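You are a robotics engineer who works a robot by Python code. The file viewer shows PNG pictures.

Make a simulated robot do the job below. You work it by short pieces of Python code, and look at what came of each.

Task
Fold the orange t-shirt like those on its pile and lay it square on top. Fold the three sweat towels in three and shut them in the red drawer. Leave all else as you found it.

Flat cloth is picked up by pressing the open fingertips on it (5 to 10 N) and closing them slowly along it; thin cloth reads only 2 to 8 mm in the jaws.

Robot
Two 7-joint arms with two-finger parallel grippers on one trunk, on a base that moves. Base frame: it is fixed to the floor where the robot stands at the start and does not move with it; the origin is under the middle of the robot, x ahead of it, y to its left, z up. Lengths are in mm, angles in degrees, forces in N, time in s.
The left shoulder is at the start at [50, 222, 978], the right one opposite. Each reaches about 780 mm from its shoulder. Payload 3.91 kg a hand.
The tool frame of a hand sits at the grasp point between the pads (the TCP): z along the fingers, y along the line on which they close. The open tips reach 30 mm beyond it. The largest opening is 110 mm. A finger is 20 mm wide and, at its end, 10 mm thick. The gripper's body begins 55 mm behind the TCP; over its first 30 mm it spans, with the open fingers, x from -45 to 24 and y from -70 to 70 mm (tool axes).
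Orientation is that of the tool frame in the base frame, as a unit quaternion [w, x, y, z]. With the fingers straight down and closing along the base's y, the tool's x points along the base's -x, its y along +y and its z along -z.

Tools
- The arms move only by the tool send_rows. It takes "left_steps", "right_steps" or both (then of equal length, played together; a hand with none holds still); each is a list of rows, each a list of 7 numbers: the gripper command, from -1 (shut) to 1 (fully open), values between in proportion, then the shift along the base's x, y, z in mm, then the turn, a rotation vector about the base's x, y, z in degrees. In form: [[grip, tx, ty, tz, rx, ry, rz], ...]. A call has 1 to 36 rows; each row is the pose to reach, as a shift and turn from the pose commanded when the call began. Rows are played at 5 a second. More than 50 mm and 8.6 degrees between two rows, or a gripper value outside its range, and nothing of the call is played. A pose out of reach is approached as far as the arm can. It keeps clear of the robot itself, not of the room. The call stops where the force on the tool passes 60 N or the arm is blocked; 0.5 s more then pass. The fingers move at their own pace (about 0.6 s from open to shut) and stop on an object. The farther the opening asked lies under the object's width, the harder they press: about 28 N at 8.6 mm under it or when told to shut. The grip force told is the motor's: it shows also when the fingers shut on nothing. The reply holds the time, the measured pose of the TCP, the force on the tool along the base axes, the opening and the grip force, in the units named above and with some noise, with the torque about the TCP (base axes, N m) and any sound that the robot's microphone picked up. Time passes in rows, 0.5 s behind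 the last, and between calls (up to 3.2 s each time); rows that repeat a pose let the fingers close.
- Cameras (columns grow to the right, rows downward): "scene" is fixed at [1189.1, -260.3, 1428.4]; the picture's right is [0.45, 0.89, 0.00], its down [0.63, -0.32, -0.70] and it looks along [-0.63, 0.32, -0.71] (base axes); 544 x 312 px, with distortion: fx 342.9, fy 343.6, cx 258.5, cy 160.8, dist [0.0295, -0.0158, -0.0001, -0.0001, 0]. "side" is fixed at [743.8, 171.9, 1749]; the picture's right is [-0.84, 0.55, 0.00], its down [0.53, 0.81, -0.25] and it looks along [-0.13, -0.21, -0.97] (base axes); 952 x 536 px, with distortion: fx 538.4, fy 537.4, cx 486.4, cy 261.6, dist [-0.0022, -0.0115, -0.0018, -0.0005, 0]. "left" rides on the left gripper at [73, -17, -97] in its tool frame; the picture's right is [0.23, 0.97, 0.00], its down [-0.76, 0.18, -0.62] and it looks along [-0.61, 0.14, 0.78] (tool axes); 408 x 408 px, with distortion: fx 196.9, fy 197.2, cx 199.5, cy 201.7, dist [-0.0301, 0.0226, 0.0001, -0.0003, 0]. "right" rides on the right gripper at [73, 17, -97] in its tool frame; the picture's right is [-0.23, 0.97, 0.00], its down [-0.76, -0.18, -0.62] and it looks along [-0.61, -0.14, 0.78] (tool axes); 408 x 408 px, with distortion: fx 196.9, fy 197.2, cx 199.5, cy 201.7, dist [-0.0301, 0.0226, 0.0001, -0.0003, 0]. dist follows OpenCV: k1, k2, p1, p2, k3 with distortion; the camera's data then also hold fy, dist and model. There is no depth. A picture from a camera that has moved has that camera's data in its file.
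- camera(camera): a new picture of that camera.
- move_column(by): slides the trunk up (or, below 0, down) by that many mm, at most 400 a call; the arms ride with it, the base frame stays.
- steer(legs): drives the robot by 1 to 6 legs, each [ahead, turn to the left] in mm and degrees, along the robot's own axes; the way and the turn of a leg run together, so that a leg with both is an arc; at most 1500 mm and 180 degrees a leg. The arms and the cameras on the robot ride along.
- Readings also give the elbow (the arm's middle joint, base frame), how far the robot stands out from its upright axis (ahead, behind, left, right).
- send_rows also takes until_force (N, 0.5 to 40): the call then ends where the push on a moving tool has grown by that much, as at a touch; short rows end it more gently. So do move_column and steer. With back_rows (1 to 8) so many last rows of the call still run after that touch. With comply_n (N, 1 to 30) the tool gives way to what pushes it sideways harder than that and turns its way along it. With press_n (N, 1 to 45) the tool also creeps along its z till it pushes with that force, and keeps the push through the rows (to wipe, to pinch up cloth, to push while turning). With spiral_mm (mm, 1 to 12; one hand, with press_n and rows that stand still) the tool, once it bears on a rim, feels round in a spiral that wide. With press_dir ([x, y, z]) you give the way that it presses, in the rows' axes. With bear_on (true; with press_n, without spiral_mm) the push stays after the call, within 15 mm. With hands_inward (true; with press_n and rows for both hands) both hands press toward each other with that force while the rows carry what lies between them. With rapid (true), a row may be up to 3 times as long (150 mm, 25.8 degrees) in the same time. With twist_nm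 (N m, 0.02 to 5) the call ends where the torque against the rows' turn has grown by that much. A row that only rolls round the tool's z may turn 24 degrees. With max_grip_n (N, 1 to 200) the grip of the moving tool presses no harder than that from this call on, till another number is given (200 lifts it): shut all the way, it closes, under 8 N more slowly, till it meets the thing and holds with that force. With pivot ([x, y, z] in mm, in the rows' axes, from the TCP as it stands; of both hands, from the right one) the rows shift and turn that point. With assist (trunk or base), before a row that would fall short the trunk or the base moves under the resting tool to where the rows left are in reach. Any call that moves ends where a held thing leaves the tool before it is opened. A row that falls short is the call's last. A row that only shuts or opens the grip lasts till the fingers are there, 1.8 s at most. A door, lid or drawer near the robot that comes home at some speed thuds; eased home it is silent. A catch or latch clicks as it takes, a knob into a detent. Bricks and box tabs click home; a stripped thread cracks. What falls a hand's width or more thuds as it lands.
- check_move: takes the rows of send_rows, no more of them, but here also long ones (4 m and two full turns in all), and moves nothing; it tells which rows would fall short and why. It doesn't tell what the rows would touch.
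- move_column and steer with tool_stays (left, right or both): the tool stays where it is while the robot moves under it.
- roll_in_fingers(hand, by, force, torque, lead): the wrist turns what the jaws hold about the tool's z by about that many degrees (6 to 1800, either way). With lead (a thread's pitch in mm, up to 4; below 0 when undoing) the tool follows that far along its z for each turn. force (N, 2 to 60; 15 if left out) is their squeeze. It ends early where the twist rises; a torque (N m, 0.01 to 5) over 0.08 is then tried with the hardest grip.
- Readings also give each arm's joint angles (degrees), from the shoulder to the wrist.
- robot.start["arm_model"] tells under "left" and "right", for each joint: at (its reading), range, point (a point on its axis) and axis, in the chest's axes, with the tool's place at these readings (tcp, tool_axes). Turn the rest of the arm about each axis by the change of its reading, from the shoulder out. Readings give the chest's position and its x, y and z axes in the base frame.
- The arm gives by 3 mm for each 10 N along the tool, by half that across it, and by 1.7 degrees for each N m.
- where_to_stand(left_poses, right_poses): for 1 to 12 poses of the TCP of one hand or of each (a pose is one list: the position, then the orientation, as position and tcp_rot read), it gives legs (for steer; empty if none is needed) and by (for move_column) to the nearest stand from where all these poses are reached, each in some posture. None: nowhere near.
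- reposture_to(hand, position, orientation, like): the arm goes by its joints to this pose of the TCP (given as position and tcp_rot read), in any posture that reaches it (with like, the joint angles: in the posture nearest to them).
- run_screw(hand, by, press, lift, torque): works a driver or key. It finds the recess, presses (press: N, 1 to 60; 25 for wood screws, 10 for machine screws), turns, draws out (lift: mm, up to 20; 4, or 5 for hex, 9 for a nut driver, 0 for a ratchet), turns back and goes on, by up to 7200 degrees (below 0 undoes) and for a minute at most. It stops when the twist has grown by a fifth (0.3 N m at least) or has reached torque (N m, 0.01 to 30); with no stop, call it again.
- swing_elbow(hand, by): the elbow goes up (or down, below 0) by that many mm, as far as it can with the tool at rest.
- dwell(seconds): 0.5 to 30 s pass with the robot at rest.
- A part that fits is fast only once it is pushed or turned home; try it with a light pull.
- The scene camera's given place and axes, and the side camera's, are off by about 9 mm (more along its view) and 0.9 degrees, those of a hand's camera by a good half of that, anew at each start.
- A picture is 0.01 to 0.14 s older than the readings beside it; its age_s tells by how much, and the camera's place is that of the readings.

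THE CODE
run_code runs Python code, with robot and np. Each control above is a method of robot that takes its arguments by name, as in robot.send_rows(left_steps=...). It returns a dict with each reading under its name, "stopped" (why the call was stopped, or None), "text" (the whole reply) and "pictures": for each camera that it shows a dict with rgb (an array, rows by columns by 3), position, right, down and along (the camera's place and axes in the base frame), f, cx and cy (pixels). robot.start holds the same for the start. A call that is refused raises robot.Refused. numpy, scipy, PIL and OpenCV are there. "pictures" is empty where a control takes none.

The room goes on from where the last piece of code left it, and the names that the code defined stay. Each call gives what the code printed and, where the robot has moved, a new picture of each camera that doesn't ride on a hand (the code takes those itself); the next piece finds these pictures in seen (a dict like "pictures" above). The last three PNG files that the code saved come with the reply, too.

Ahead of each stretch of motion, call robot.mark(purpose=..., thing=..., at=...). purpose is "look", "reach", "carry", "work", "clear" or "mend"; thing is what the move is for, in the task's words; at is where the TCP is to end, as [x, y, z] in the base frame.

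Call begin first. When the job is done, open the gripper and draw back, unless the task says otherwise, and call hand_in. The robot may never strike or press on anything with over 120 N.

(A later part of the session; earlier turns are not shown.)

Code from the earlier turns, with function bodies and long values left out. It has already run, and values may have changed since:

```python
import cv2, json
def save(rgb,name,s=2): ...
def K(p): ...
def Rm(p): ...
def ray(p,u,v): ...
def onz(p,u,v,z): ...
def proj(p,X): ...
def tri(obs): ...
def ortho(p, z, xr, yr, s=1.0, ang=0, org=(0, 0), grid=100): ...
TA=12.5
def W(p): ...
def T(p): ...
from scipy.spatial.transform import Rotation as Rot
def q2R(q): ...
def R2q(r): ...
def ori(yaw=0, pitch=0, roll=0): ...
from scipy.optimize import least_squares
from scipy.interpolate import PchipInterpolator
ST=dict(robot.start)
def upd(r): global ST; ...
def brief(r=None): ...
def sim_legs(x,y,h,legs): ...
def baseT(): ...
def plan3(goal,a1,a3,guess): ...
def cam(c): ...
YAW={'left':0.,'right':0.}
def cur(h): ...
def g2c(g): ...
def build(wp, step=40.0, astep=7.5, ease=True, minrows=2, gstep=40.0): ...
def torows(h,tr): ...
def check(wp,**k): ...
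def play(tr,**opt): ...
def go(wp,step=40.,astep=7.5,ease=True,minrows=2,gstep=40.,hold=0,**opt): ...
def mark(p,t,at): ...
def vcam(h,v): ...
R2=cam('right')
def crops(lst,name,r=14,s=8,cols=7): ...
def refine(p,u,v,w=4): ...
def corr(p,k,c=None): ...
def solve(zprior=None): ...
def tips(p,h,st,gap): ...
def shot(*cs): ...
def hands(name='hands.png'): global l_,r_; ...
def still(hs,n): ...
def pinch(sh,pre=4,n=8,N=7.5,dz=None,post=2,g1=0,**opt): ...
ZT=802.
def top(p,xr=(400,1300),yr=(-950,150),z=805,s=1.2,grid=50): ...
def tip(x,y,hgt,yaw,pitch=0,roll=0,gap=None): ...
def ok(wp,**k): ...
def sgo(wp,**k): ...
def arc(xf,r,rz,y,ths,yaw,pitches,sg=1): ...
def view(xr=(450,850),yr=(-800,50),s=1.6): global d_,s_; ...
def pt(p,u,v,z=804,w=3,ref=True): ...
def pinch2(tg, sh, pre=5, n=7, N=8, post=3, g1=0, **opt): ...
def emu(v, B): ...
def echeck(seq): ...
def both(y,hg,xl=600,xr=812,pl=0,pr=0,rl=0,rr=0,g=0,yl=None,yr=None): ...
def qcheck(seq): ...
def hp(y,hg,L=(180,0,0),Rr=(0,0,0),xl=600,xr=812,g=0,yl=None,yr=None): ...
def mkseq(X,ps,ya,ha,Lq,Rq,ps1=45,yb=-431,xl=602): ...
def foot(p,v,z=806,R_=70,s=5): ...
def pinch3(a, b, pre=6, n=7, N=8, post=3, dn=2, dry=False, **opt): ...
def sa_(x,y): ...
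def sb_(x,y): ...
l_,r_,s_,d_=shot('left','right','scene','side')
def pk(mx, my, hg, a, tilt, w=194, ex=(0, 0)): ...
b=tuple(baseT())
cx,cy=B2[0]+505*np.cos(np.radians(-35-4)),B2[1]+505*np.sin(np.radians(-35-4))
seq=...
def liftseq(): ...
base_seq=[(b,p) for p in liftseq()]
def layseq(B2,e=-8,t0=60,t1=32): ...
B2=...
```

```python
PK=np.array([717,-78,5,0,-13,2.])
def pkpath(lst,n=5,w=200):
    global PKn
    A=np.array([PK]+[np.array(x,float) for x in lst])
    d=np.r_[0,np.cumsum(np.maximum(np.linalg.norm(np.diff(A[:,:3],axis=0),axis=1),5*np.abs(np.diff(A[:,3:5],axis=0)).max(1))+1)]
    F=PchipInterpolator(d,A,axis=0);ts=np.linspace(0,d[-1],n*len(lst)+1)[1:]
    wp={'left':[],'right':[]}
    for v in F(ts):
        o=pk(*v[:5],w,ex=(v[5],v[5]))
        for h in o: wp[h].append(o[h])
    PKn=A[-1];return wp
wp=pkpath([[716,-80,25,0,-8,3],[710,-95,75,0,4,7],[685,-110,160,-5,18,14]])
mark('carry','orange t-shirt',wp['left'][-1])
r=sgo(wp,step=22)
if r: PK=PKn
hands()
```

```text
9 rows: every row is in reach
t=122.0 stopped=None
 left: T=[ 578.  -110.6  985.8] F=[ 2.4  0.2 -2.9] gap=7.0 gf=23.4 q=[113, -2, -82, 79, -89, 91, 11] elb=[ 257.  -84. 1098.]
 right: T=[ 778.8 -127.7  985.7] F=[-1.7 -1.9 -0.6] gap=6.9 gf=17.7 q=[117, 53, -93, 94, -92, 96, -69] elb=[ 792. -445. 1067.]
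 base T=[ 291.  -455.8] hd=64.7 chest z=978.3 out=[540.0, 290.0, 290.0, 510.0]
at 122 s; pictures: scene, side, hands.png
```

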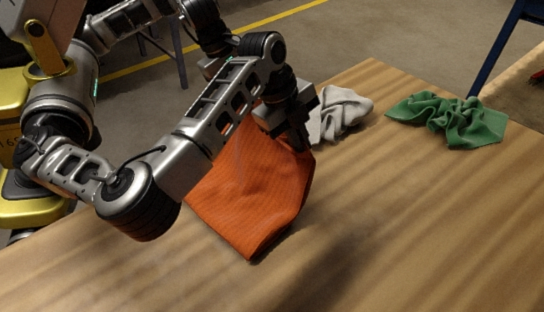

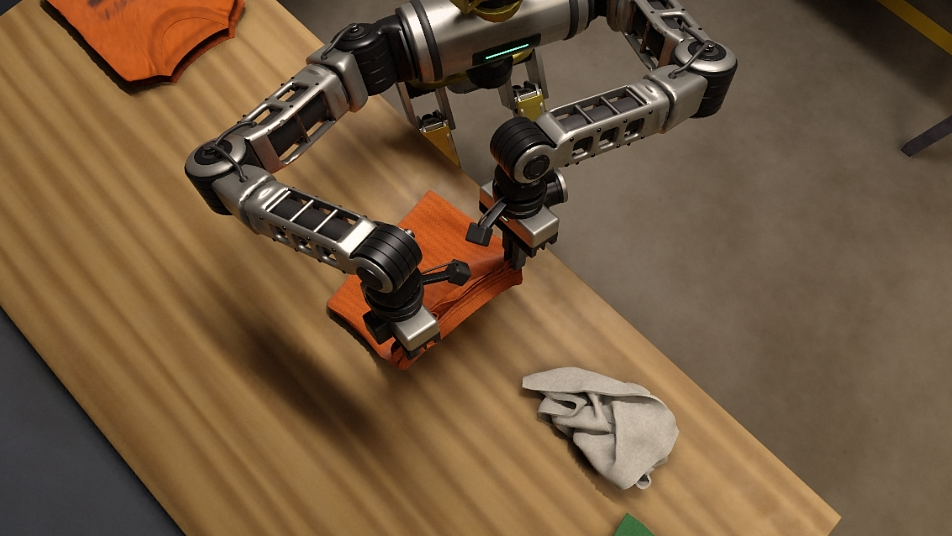

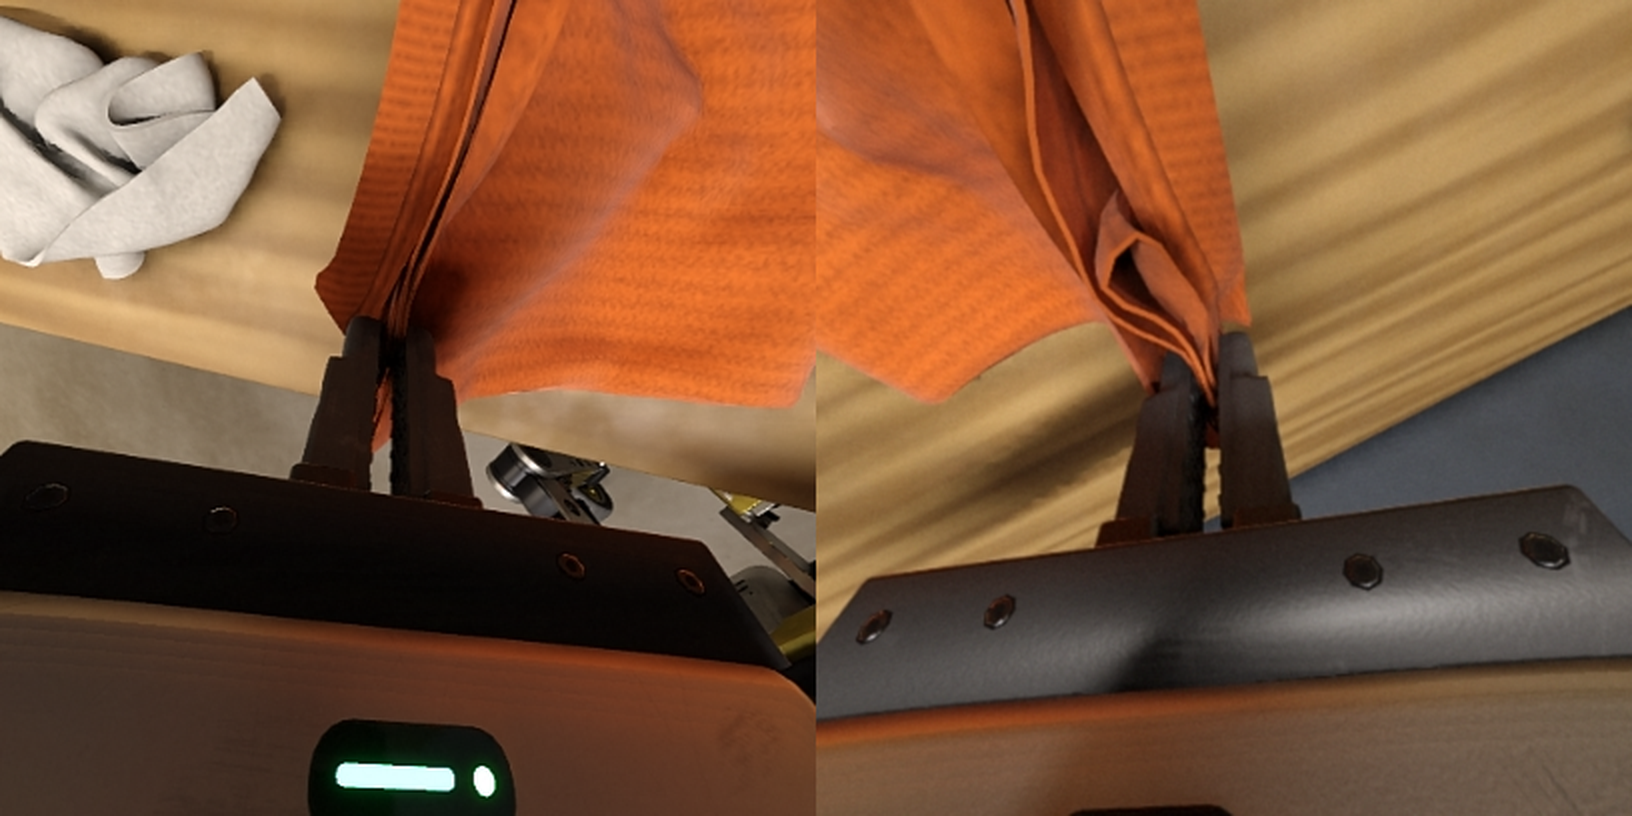

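```python
wp=pkpath([[630,-85,275,-13,38,12],[535,-30,380,-24,56,4]])
mark('carry','orange t-shirt',wp['left'][-1])
r=sgo(wp,step=26)
if r: PK=PKn
hands();s_,d_=shot('scene','side');save(s_['rgb'],'a.png',2.5)
```

```text
12 rows: every row is in reach
t=125.5 stopped=None
 left: T=[ 431.5  -10.8 1198.5] F=[ 0.8 -1.2 -3.7] gap=6.8 gf=22.8 q=[133, 24, -77, 91, -101, 95, -24] elb=[ 106.  -88. 1172.]
 right: T=[ 613.8  -92.3 1198.4] F=[-0.3 -0.2 -2.3] gap=6.8 gf=17.2 q=[136, 33, -83, 94, -100, 95, -30] elb=[ 721. -406. 1169.]
 base T=[ 291.  -455.8] hd=64.7 chest z=978.9 out=[500.0, 290.0, 390.0, 430.0]
at 126 s; pictures: scene, side, hands.png, a.png
```

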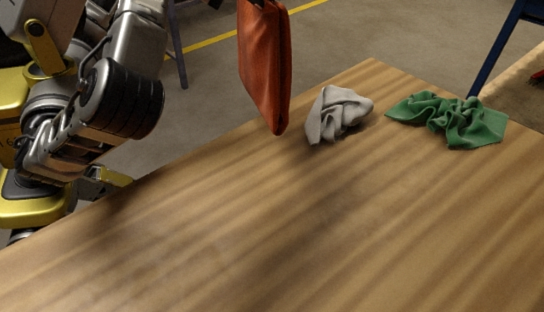

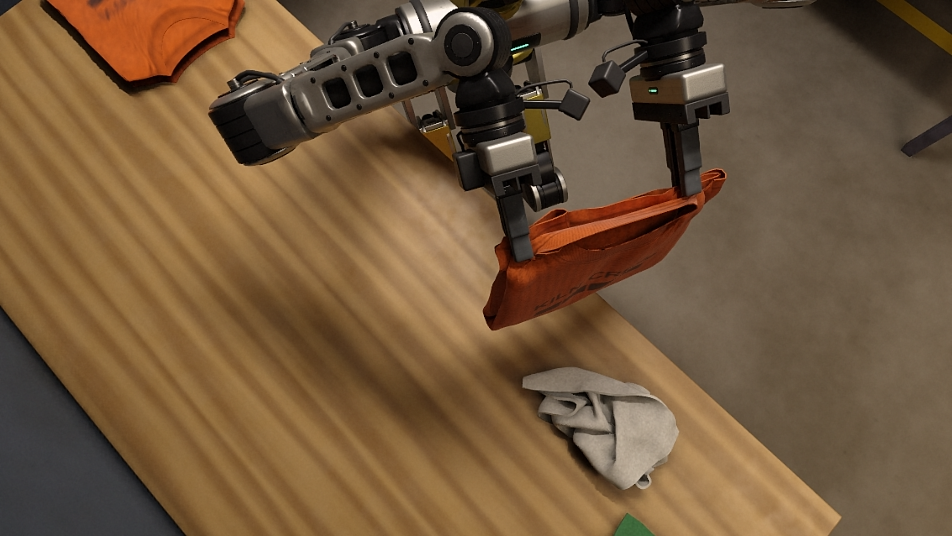

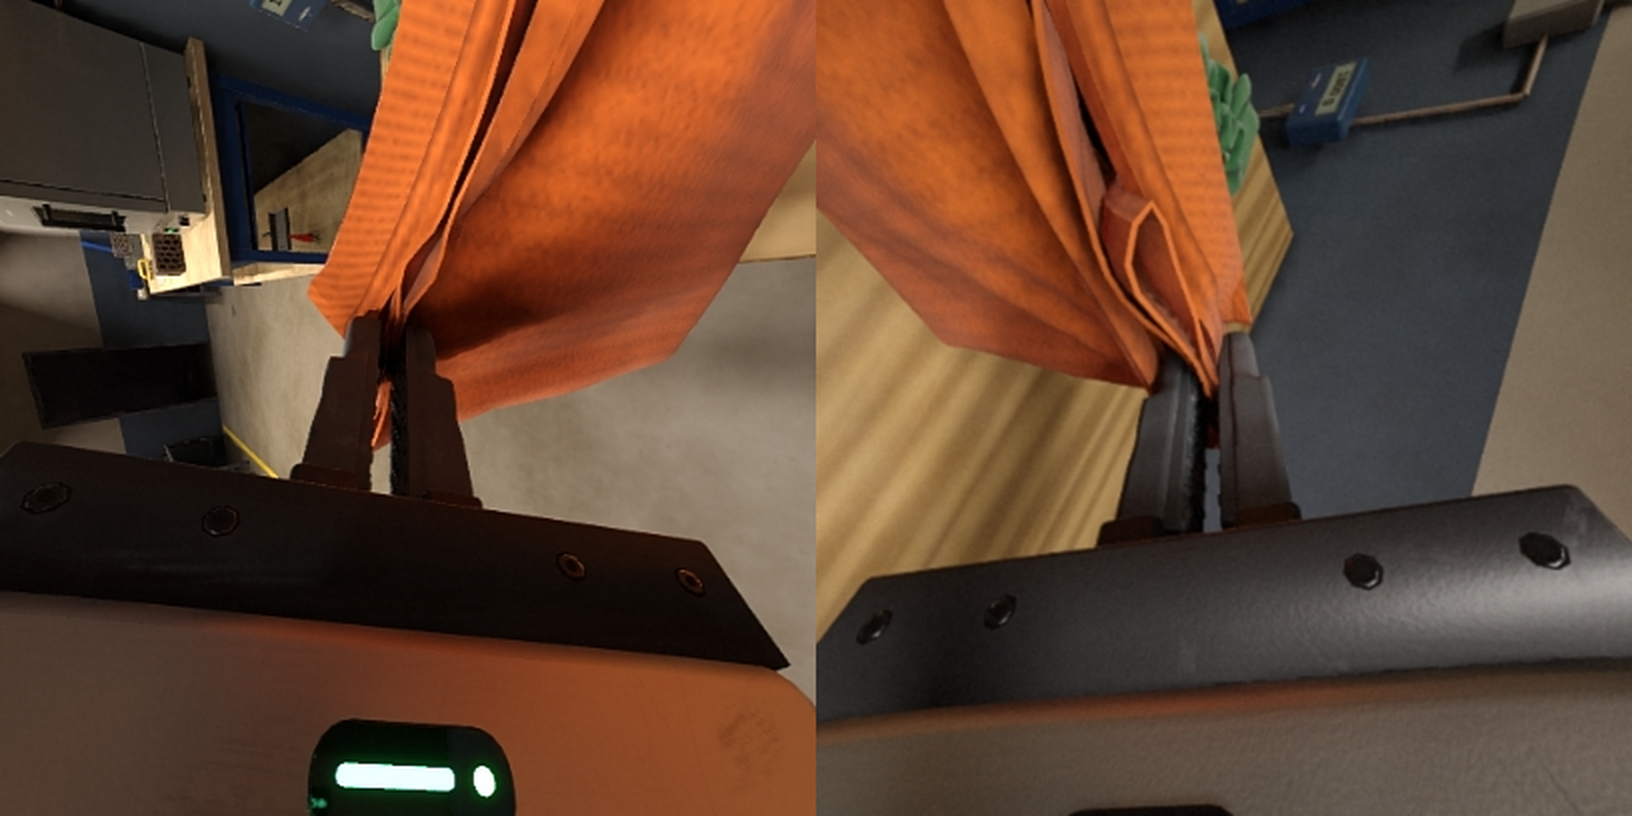

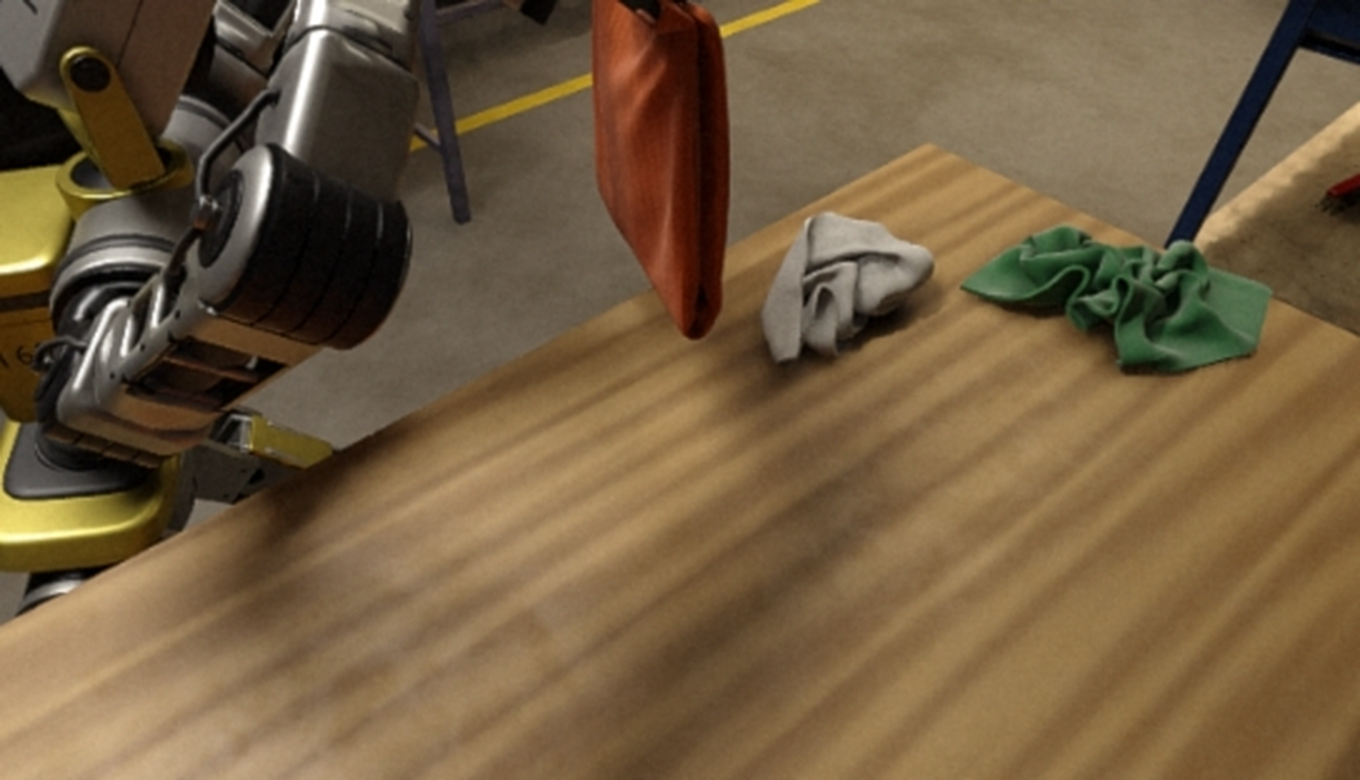

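```python
X,e=tri([(s_,278,135),(d_,492,329)]);X=T(X);print(X,e)
rel=Rot.from_euler('z',24,degrees=True).apply(X-[535,-30,ZT+380]);print('bottom corner in packet frame',rel)
def plan4(goal,t1,t3,a2,guess):
    b=baseT()
    f=lambda v: sim_legs(*b,[[v[0],t1],[a2,v[1]],[v[2],t3]])-np.array(goal)
    v=least_squares(f,guess).x
    return [[float(v[0]),t1],[a2,float(v[1])],[float(v[2]),t3]]
legs=plan4([280,-775,-35],-12,-15,0,[-280,-70,150]);print(legs)
b0=baseT()
mark('carry','orange t-shirt',[700,-1060,1200])
r=upd(robot.steer(legs=legs));brief()
def pk_now():
    tl,tr_=[T(np.array(ST[h+'_position'])+q2R(ST[h+'_tcp_rot']).apply([0,0,30])) for h in ('left','right')]
    m=(tl+tr_)/2;return m[0],m[1],m[2]-ZT,np.degrees(np.arctan2(*(tr_-tl)[[1,0]]))
dh=baseT()[2]-b0[2]
for h in YAW: YAW[h]+=dh
PK[:4]=pk_now();print(PK,cur('left'),cur('right'))
hands()
```

```text
[669.3 -66.4 887.3] [7.5, 7.5]
bottom corner in packet frame [ 137.5   21.3 -294.7]
[[-289.3997885491688, -12], [0, -72.7], [157.18604991457698, -15]]
t=132.9 stopped=None
 left: T=[ 690.7 -996.1 1198.6] F=[-1.2 -0.7 -3.3] gap=6.8 gf=23.3 q=[133, 24, -77, 91, -101, 95, -24] elb=[ 675. -663. 1172.]
 right: T=[  577.4 -1159.7  1198.1] F=[-0.7  0.6 -1.2] gap=6.8 gf=17.7 q=[136, 33, -83, 94, -100, 95, -30] elb=[  250. -1208.  1169.]
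 base T=[ 277.3 -775.3] hd=-36.1 chest z=978.9 out=[500.0, 290.0, 390.0, 430.0]
[  653.3 -1093.7   379.6  -124.7    56.      4. ] [ 690.7 -996.1 1198.6   36.8   40.3  -43.3    0. ] [  577.4 -1159.7  1198.1  -143.3    39.6   -43.5     0. ]
at 133 s; pictures: scene, side, hands.png
```

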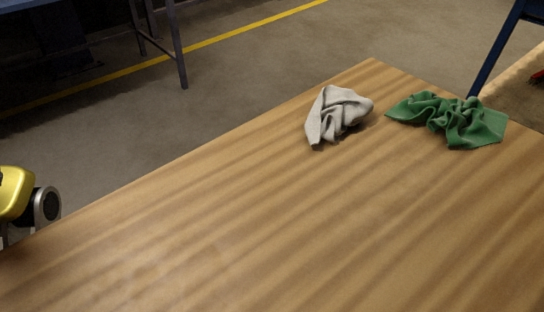

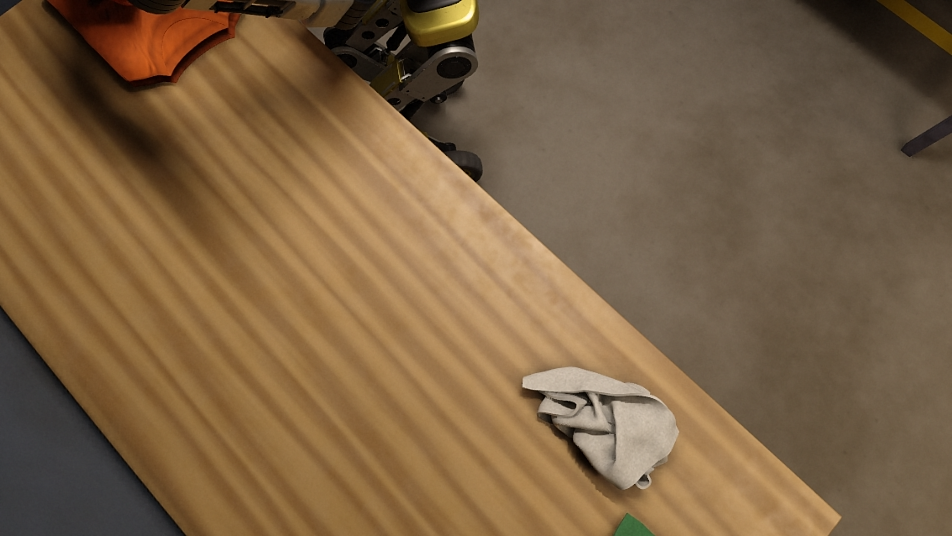

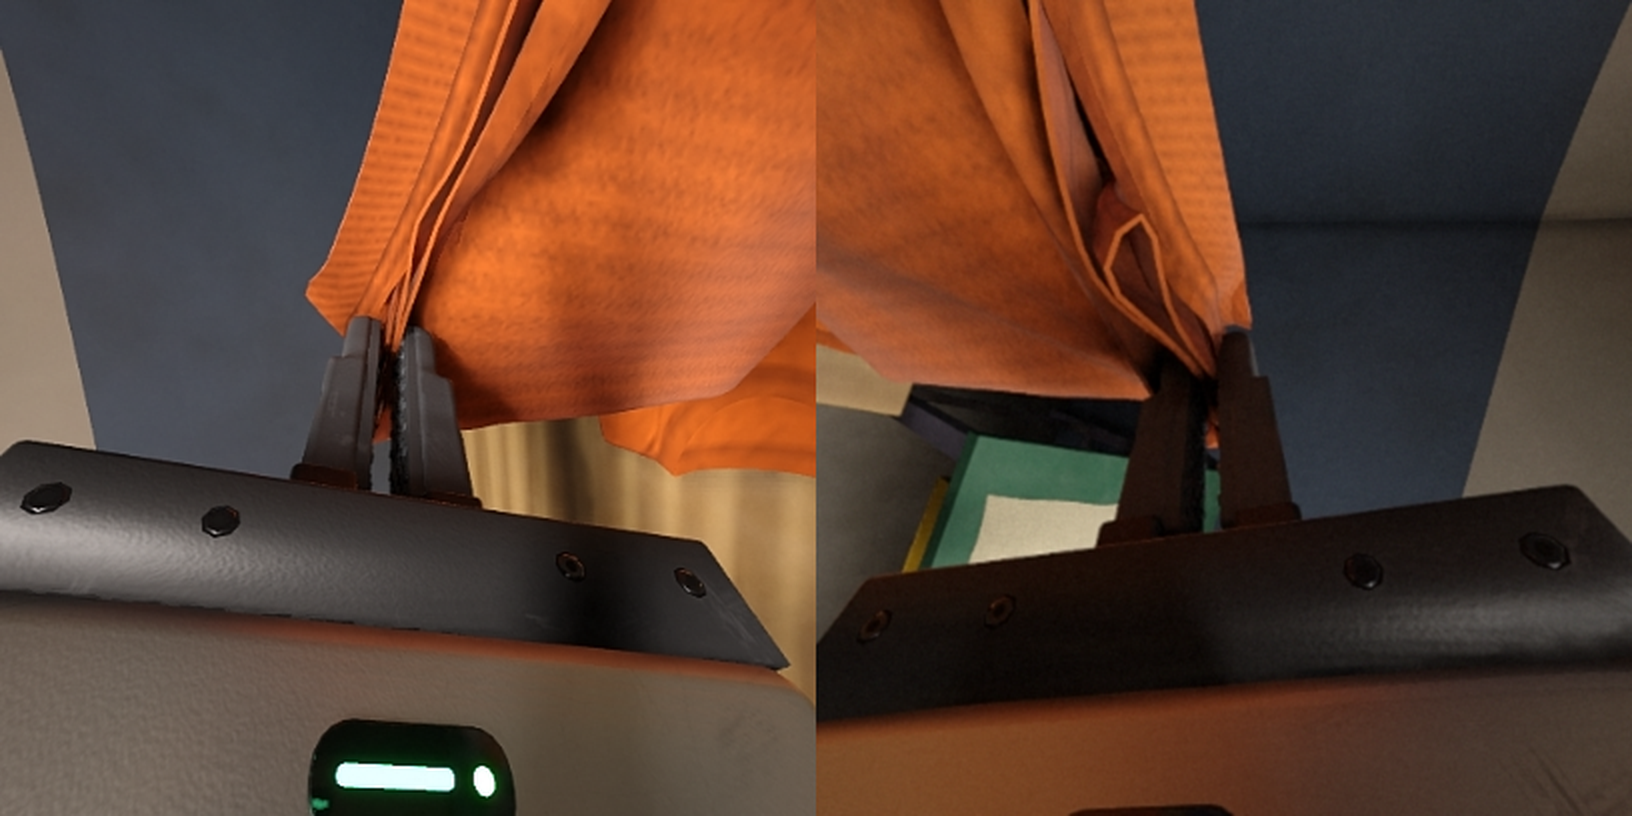

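```python
R2c=corr(R2,'R')
for z in (828,832,836): print(z,[T(onz(R2c,*uv,z))[:2].round(0).tolist() for uv in [(210,225),(279,214.5),(296,116.5),(208.5,138),(181,165)]])
wp=pkpath([[670,-1165,380,-155,59,-3],[673,-1196,362,-180,60,-8],[673,-1192,328,-180,59,-8],[673,-1130,296,-180,55,-8],[673,-1045,212,-180,47,-8]])
mark('carry','orange t-shirt',wp['left'][-1])
r=sgo(wp,step=24,astep=6)
if r: PK=PKn
hands()
```

```text
828 [[544.0, -1219.0], [769.0, -1227.0], [747.0, -848.0], [605.0, -851.0], [540.0, -903.0]]
832 [[545.0, -1210.0], [767.0, -1217.0], [745.0, -844.0], [605.0, -848.0], [542.0, -898.0]]
836 [[547.0, -1200.0], [764.0, -1208.0], [743.0, -840.0], [605.0, -844.0], [543.0, -894.0]]
19 rows: every row is in reach
t=137.7 stopped=None
 left: T=[  768.5 -1023.4  1033.6] F=[-0.4  0.2 -1.1] gap=6.7 gf=22.3 q=[102, 39, -71, 93, -90, 69, -82] elb=[ 743. -626. 1035.]
 right: T=[  569.  -1023.5  1034.2] F=[-0.   1.2 -1.6] gap=6.8 gf=17.8 q=[146, 1, -106, 99, -73, 103, 43] elb=[  336. -1077.  1223.]
 base T=[ 282.7 -775.1] hd=-35.9 chest z=979.2 out=[570.0, 290.0, 460.0, 290.0]
at 138 s; pictures: scene, side, hands.png
```

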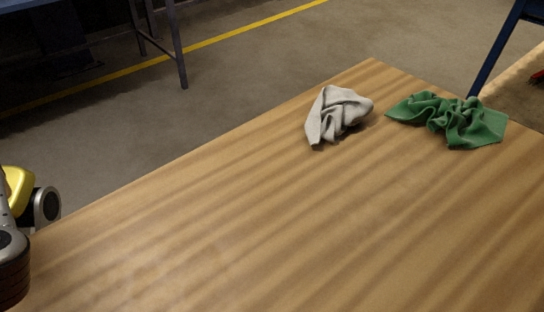

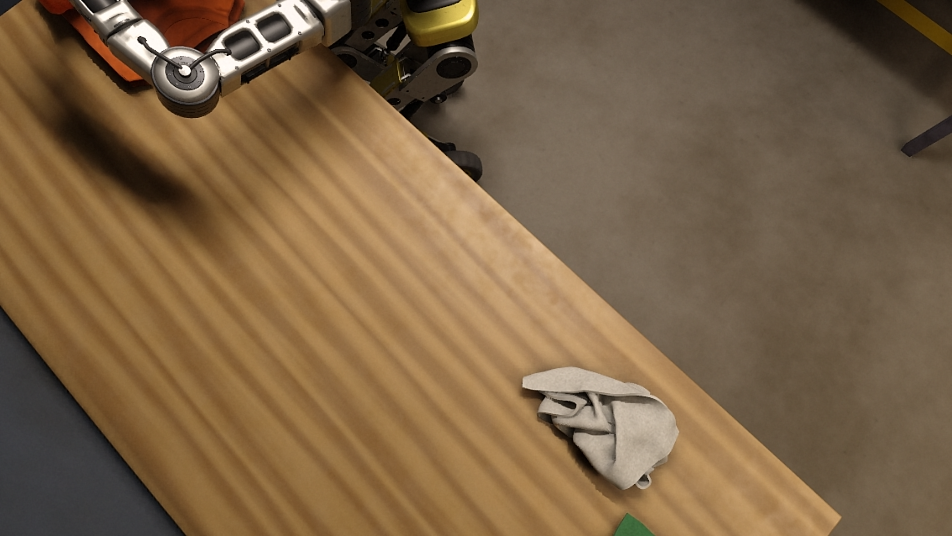

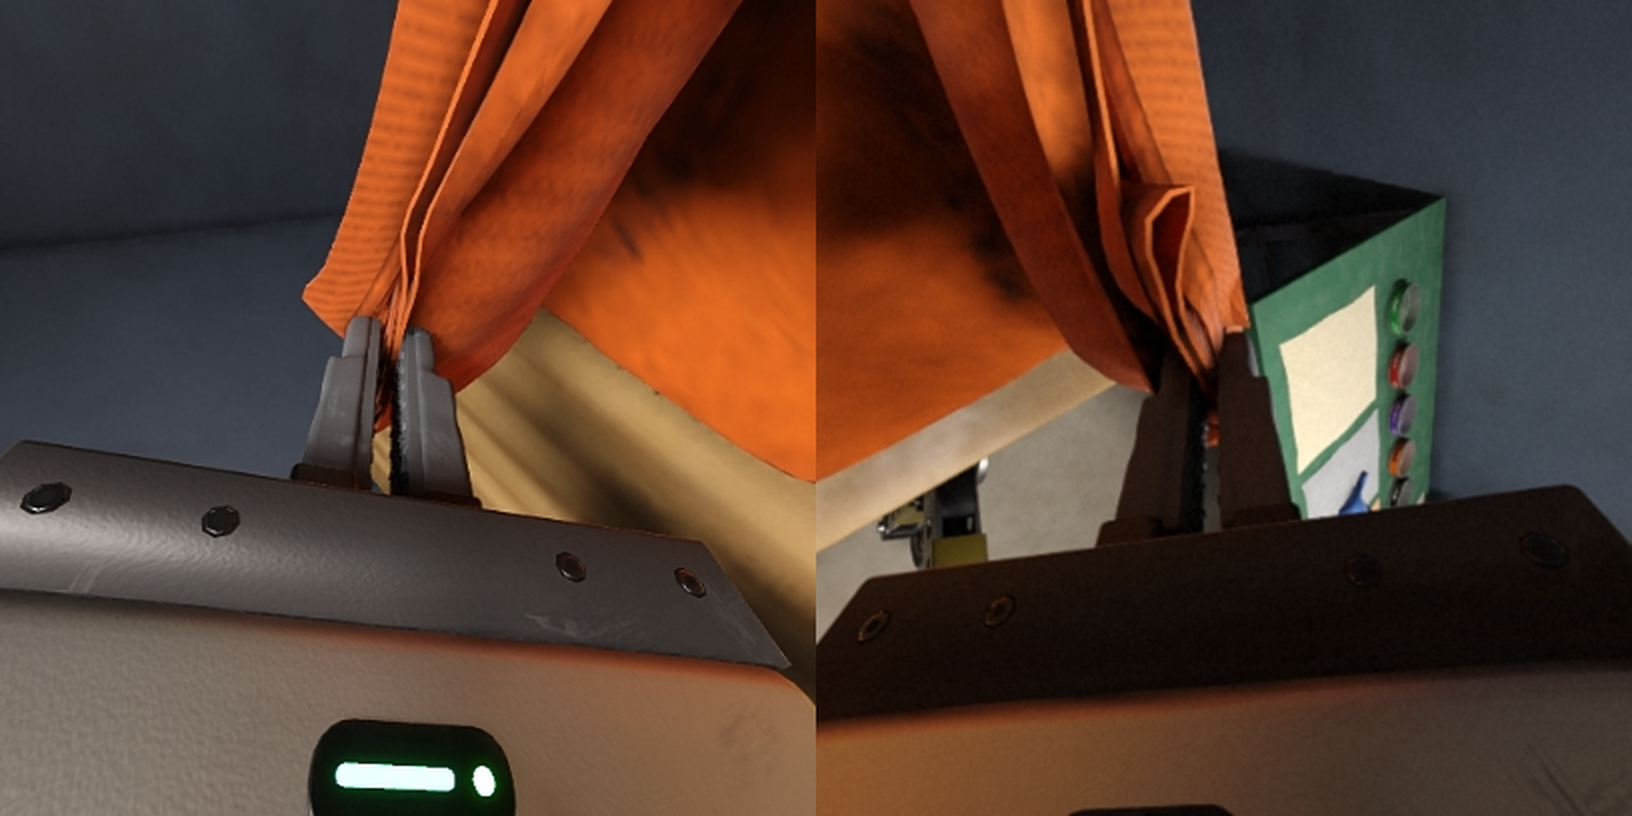

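```python
wp=pkpath([[673,-975,125,-180,43,-6],[673,-934,62,-180,40,-3]])
mark('carry','orange t-shirt',wp['left'][-1])
r=sgo(wp,step=22,astep=6)
if r: PK=PKn
hands();d_=shot('side')
save(np.hstack([ortho(p,842,(480,900),(-1280,-780),1.25,TA,grid=50) for p in (d_,l_,r_)]),'a.png',1)
```

```text
10 rows: every row is in reach
t=140.7 stopped=None
 left: T=[ 771.4 -914.6  888.3] F=[-0.5 -0.2 -1.7] gap=6.7 gf=22.7 q=[87, 62, -75, 113, -88, 62, -92] elb=[ 726. -512.  975.]
 right: T=[ 571.7 -914.4  887.3] F=[ 0.8 -1.3  1. ] gap=6.9 gf=17.5 q=[133, -19, -107, 96, -68, 95, 64] elb=[  424. -1011.  1162.]
 base T=[ 282.7 -775.1] hd=-35.9 chest z=978.9 out=[500.0, 290.0, 540.0, 290.0]
at 142 s; pictures: scene, side, hands.png, a.png
```

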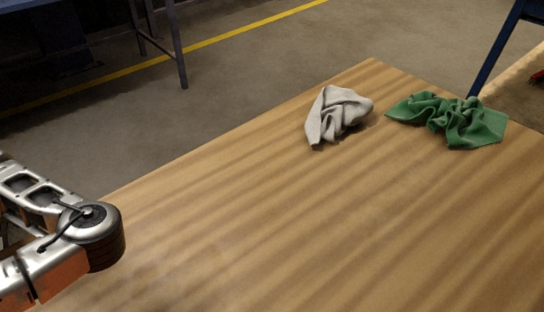

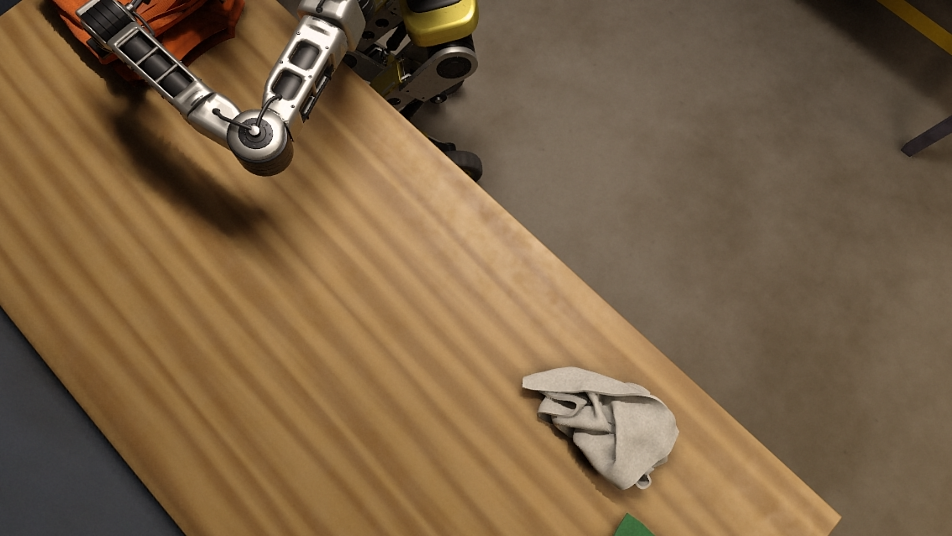

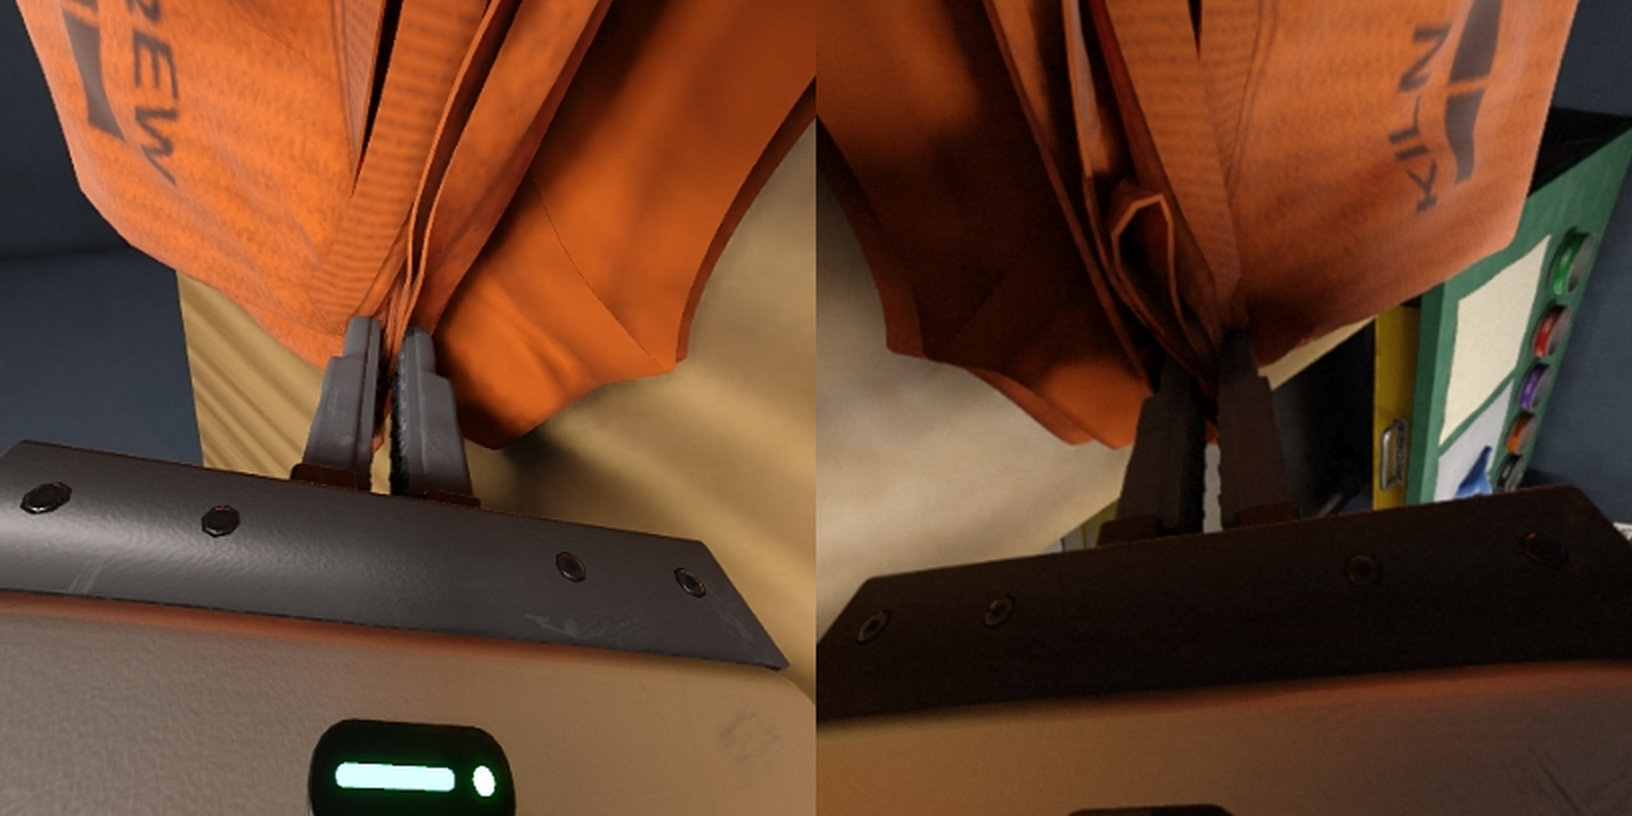

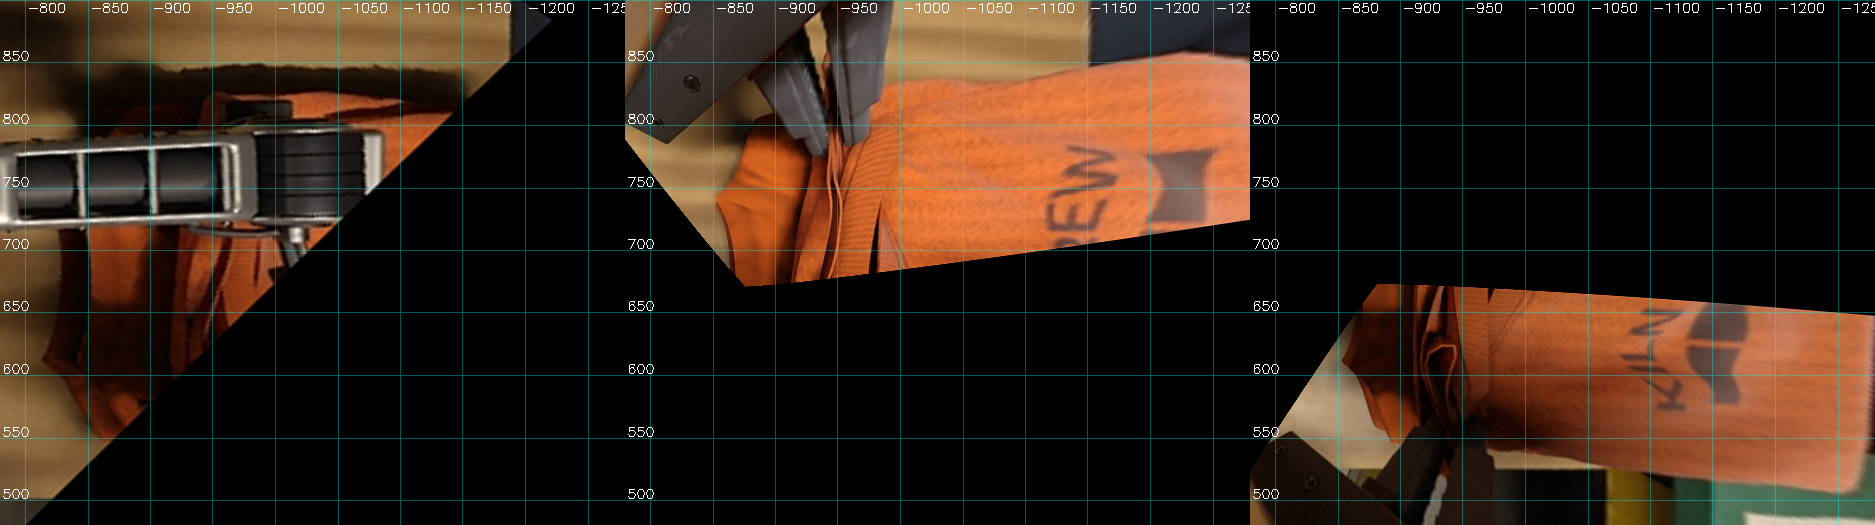

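```python
def pkg(mx,my,hg,tilt,g,e=0,w=200):
    o=pk(mx,my,hg,-180,tilt,w,ex=(e,e))
    for h in o: o[h][6]=g
    return o
seq=[pkg(673,-929,52,34,0,-2),pkg(673,-922,52,22,24),pkg(673,-900,53,14,28),pkg(673,-865,56,8,28),pkg(673,-845,85,8,28,w=204),pkg(680,-860,190,22,40,-4,w=215)]
wp={h:[s[h] for s in seq] for h in ('left','right')}
mark('clear','orange t-shirt',wp['left'][-1])
r=sgo(wp,step=17,astep=6,gstep=12)
hands();d_=shot('side')
save(np.hstack([ortho(p,845,(480,900),(-1280,-780),1.25,TA,grid=50) for p in (d_,l_,r_)]),'a.png',1)
```

```text
16 rows: every row is in reach
t=147.2 stopped=None
 left: T=[ 785.6 -848.3 1018.3] F=[-0.9  0.7 -2.1] gap=38.3 gf=0.0 q=[108, 56, -71, 98, -76, 99, -95] elb=[ 729. -538. 1040.]
 right: T=[ 570.3 -849.2 1019.2] F=[-0.6  0.5 -0.8] gap=38.9 gf=0.1 q=[134, -15, -83, 80, -62, 109, 59] elb=[  411. -1025.  1175.]
 base T=[ 282.7 -775.1] hd=-35.9 chest z=978.5 out=[490.0, 290.0, 530.0, 290.0]
at 147 s; pictures: scene, side, hands.png, a.png
```

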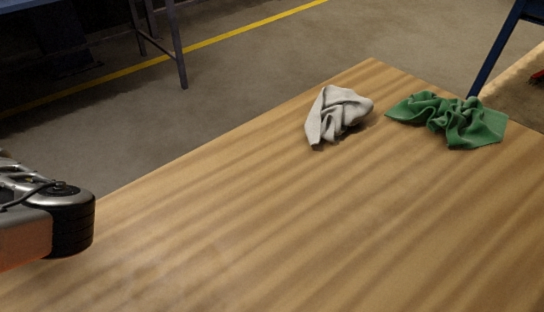

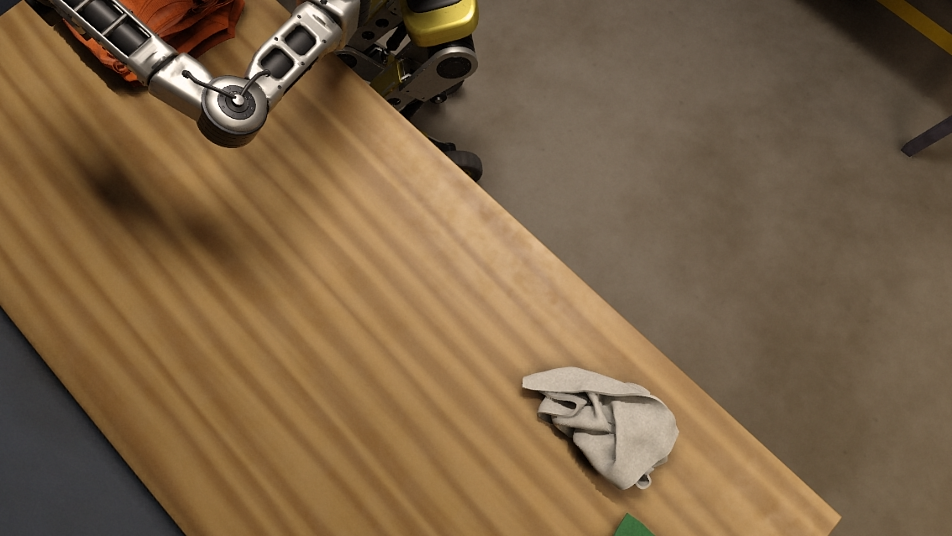

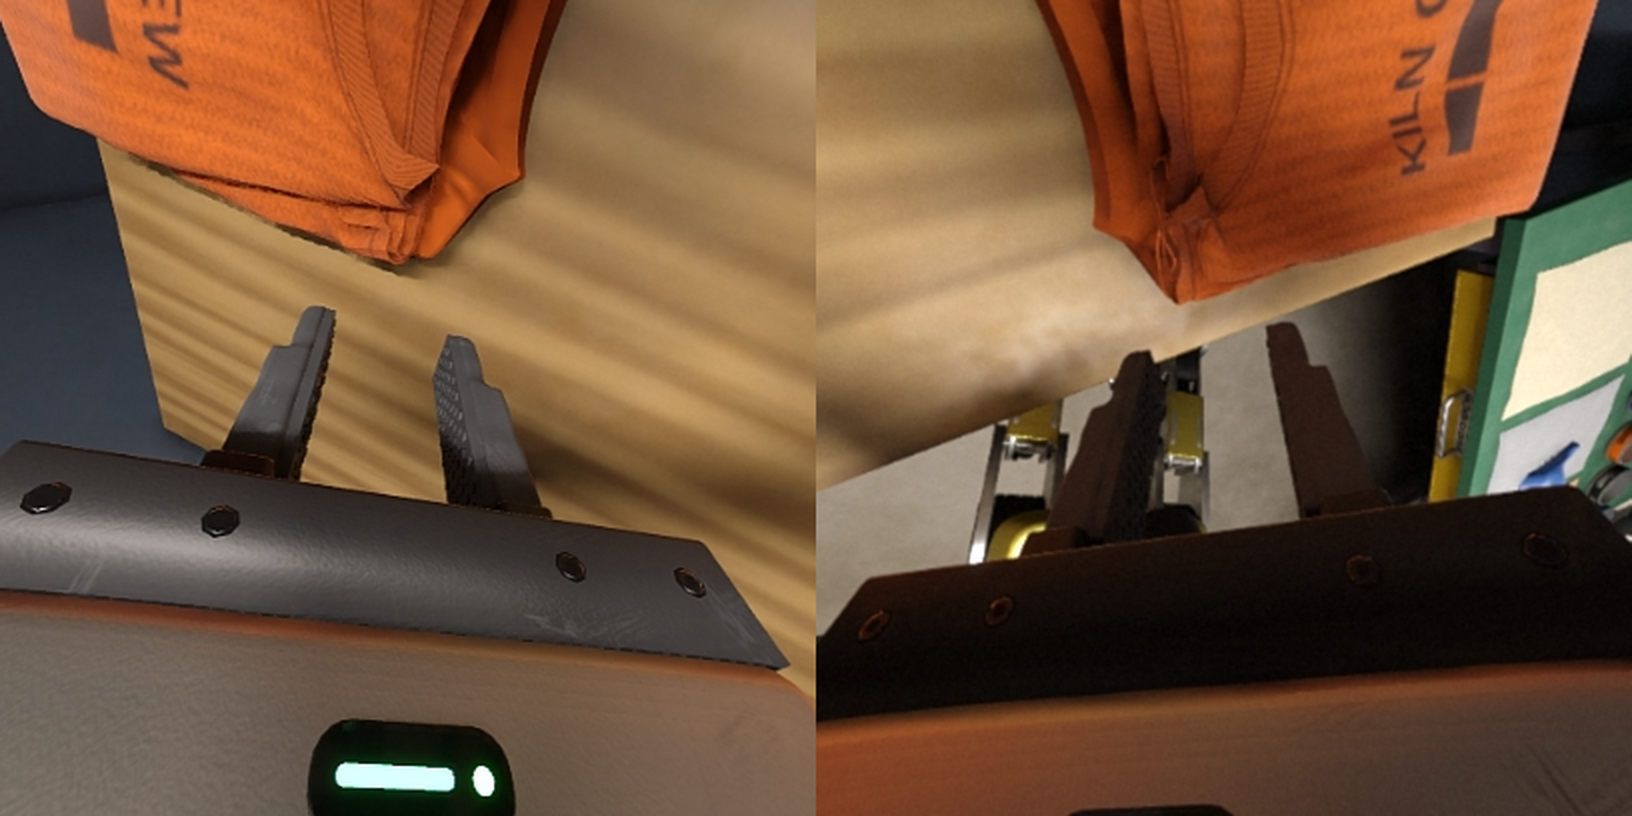

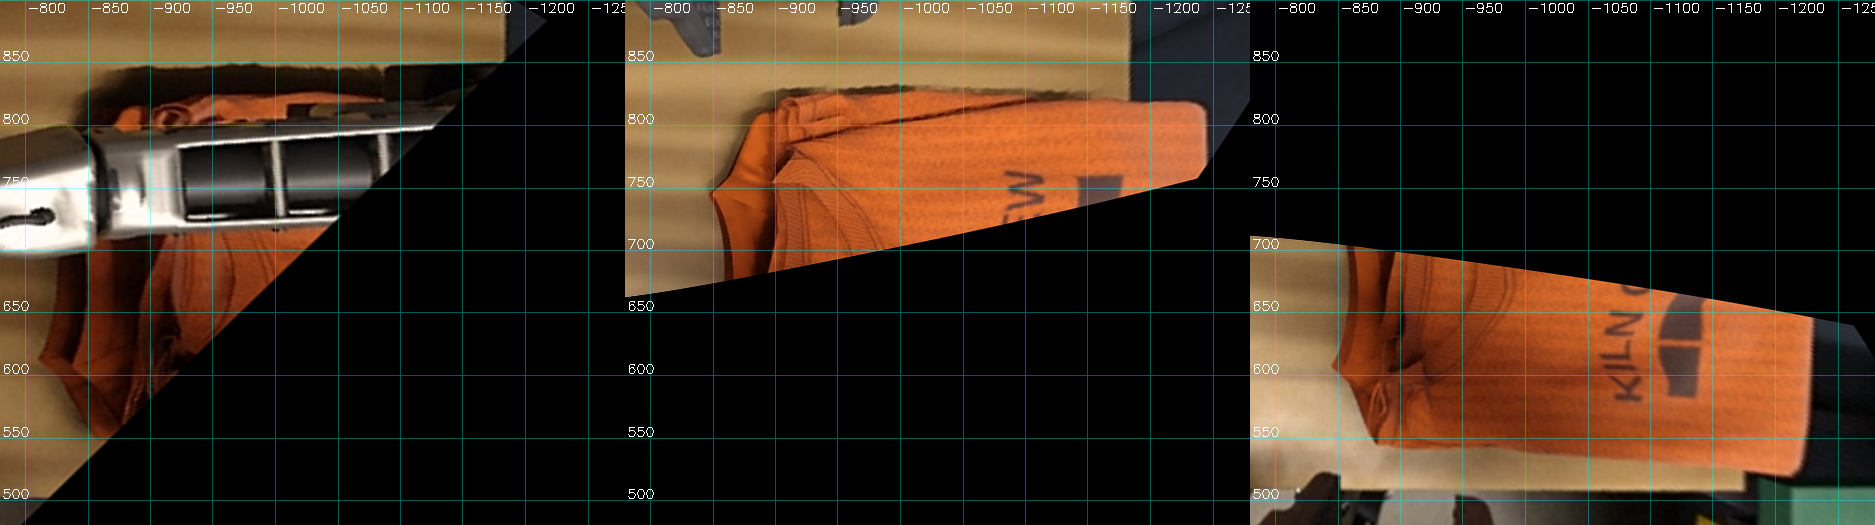

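```python
def zoom(p,u0,v0,u1,v1,s):
    im=cv2.resize(np.asarray(p['rgb'])[v0:v1,u0:u1],None,fx=s,fy=s,interpolation=cv2.INTER_CUBIC)
    return im
def gam(im,g=0.7): return (255*(im/255.)**g).astype(np.uint8)
save(gam(np.hstack([zoom(l_,130,0,300,150,5),zoom(r_,110,10,280,160,5)])),'a.png',1)
save(gam(zoom(d_,50,0,270,110,7)),'b.png',1)
for z in (845,855,865):
    print(z,'endF',T(onz(l_,14,47,z))[:2],'endN',T(onz(r_,(1535-816)/2,100,z))[:2],T(onz(r_,(1598-816)/2,1,z))[:2],'tipF',T(onz(l_,219.5,83,z))[:2],'hemF',T(onz(l_,200,132,z))[:2],'hemN',T(onz(r_,182,151,z))[:2])
```

```text
845 endF [  809.9 -1245. ] endN [  524.5 -1219.4] [  644.7 -1231.6] tipF [ 754.6 -896.7] hemF [ 821.2 -905.7] hemN [ 545.  -883.6]
855 endF [  806.  -1229.1] endN [  528.7 -1204.8] [  644.3 -1216.6] tipF [ 752.8 -894. ] hemF [ 816.9 -902.6] hemN [ 548.4 -881.6]
865 endF [  802.1 -1213.3] endN [  532.8 -1190.3] [  644.  -1201.5] tipF [ 751.  -891.3] hemF [ 812.5 -899.6] hemN [ 551.8 -879.6]
at 147 s; pictures: a.png, b.png
```

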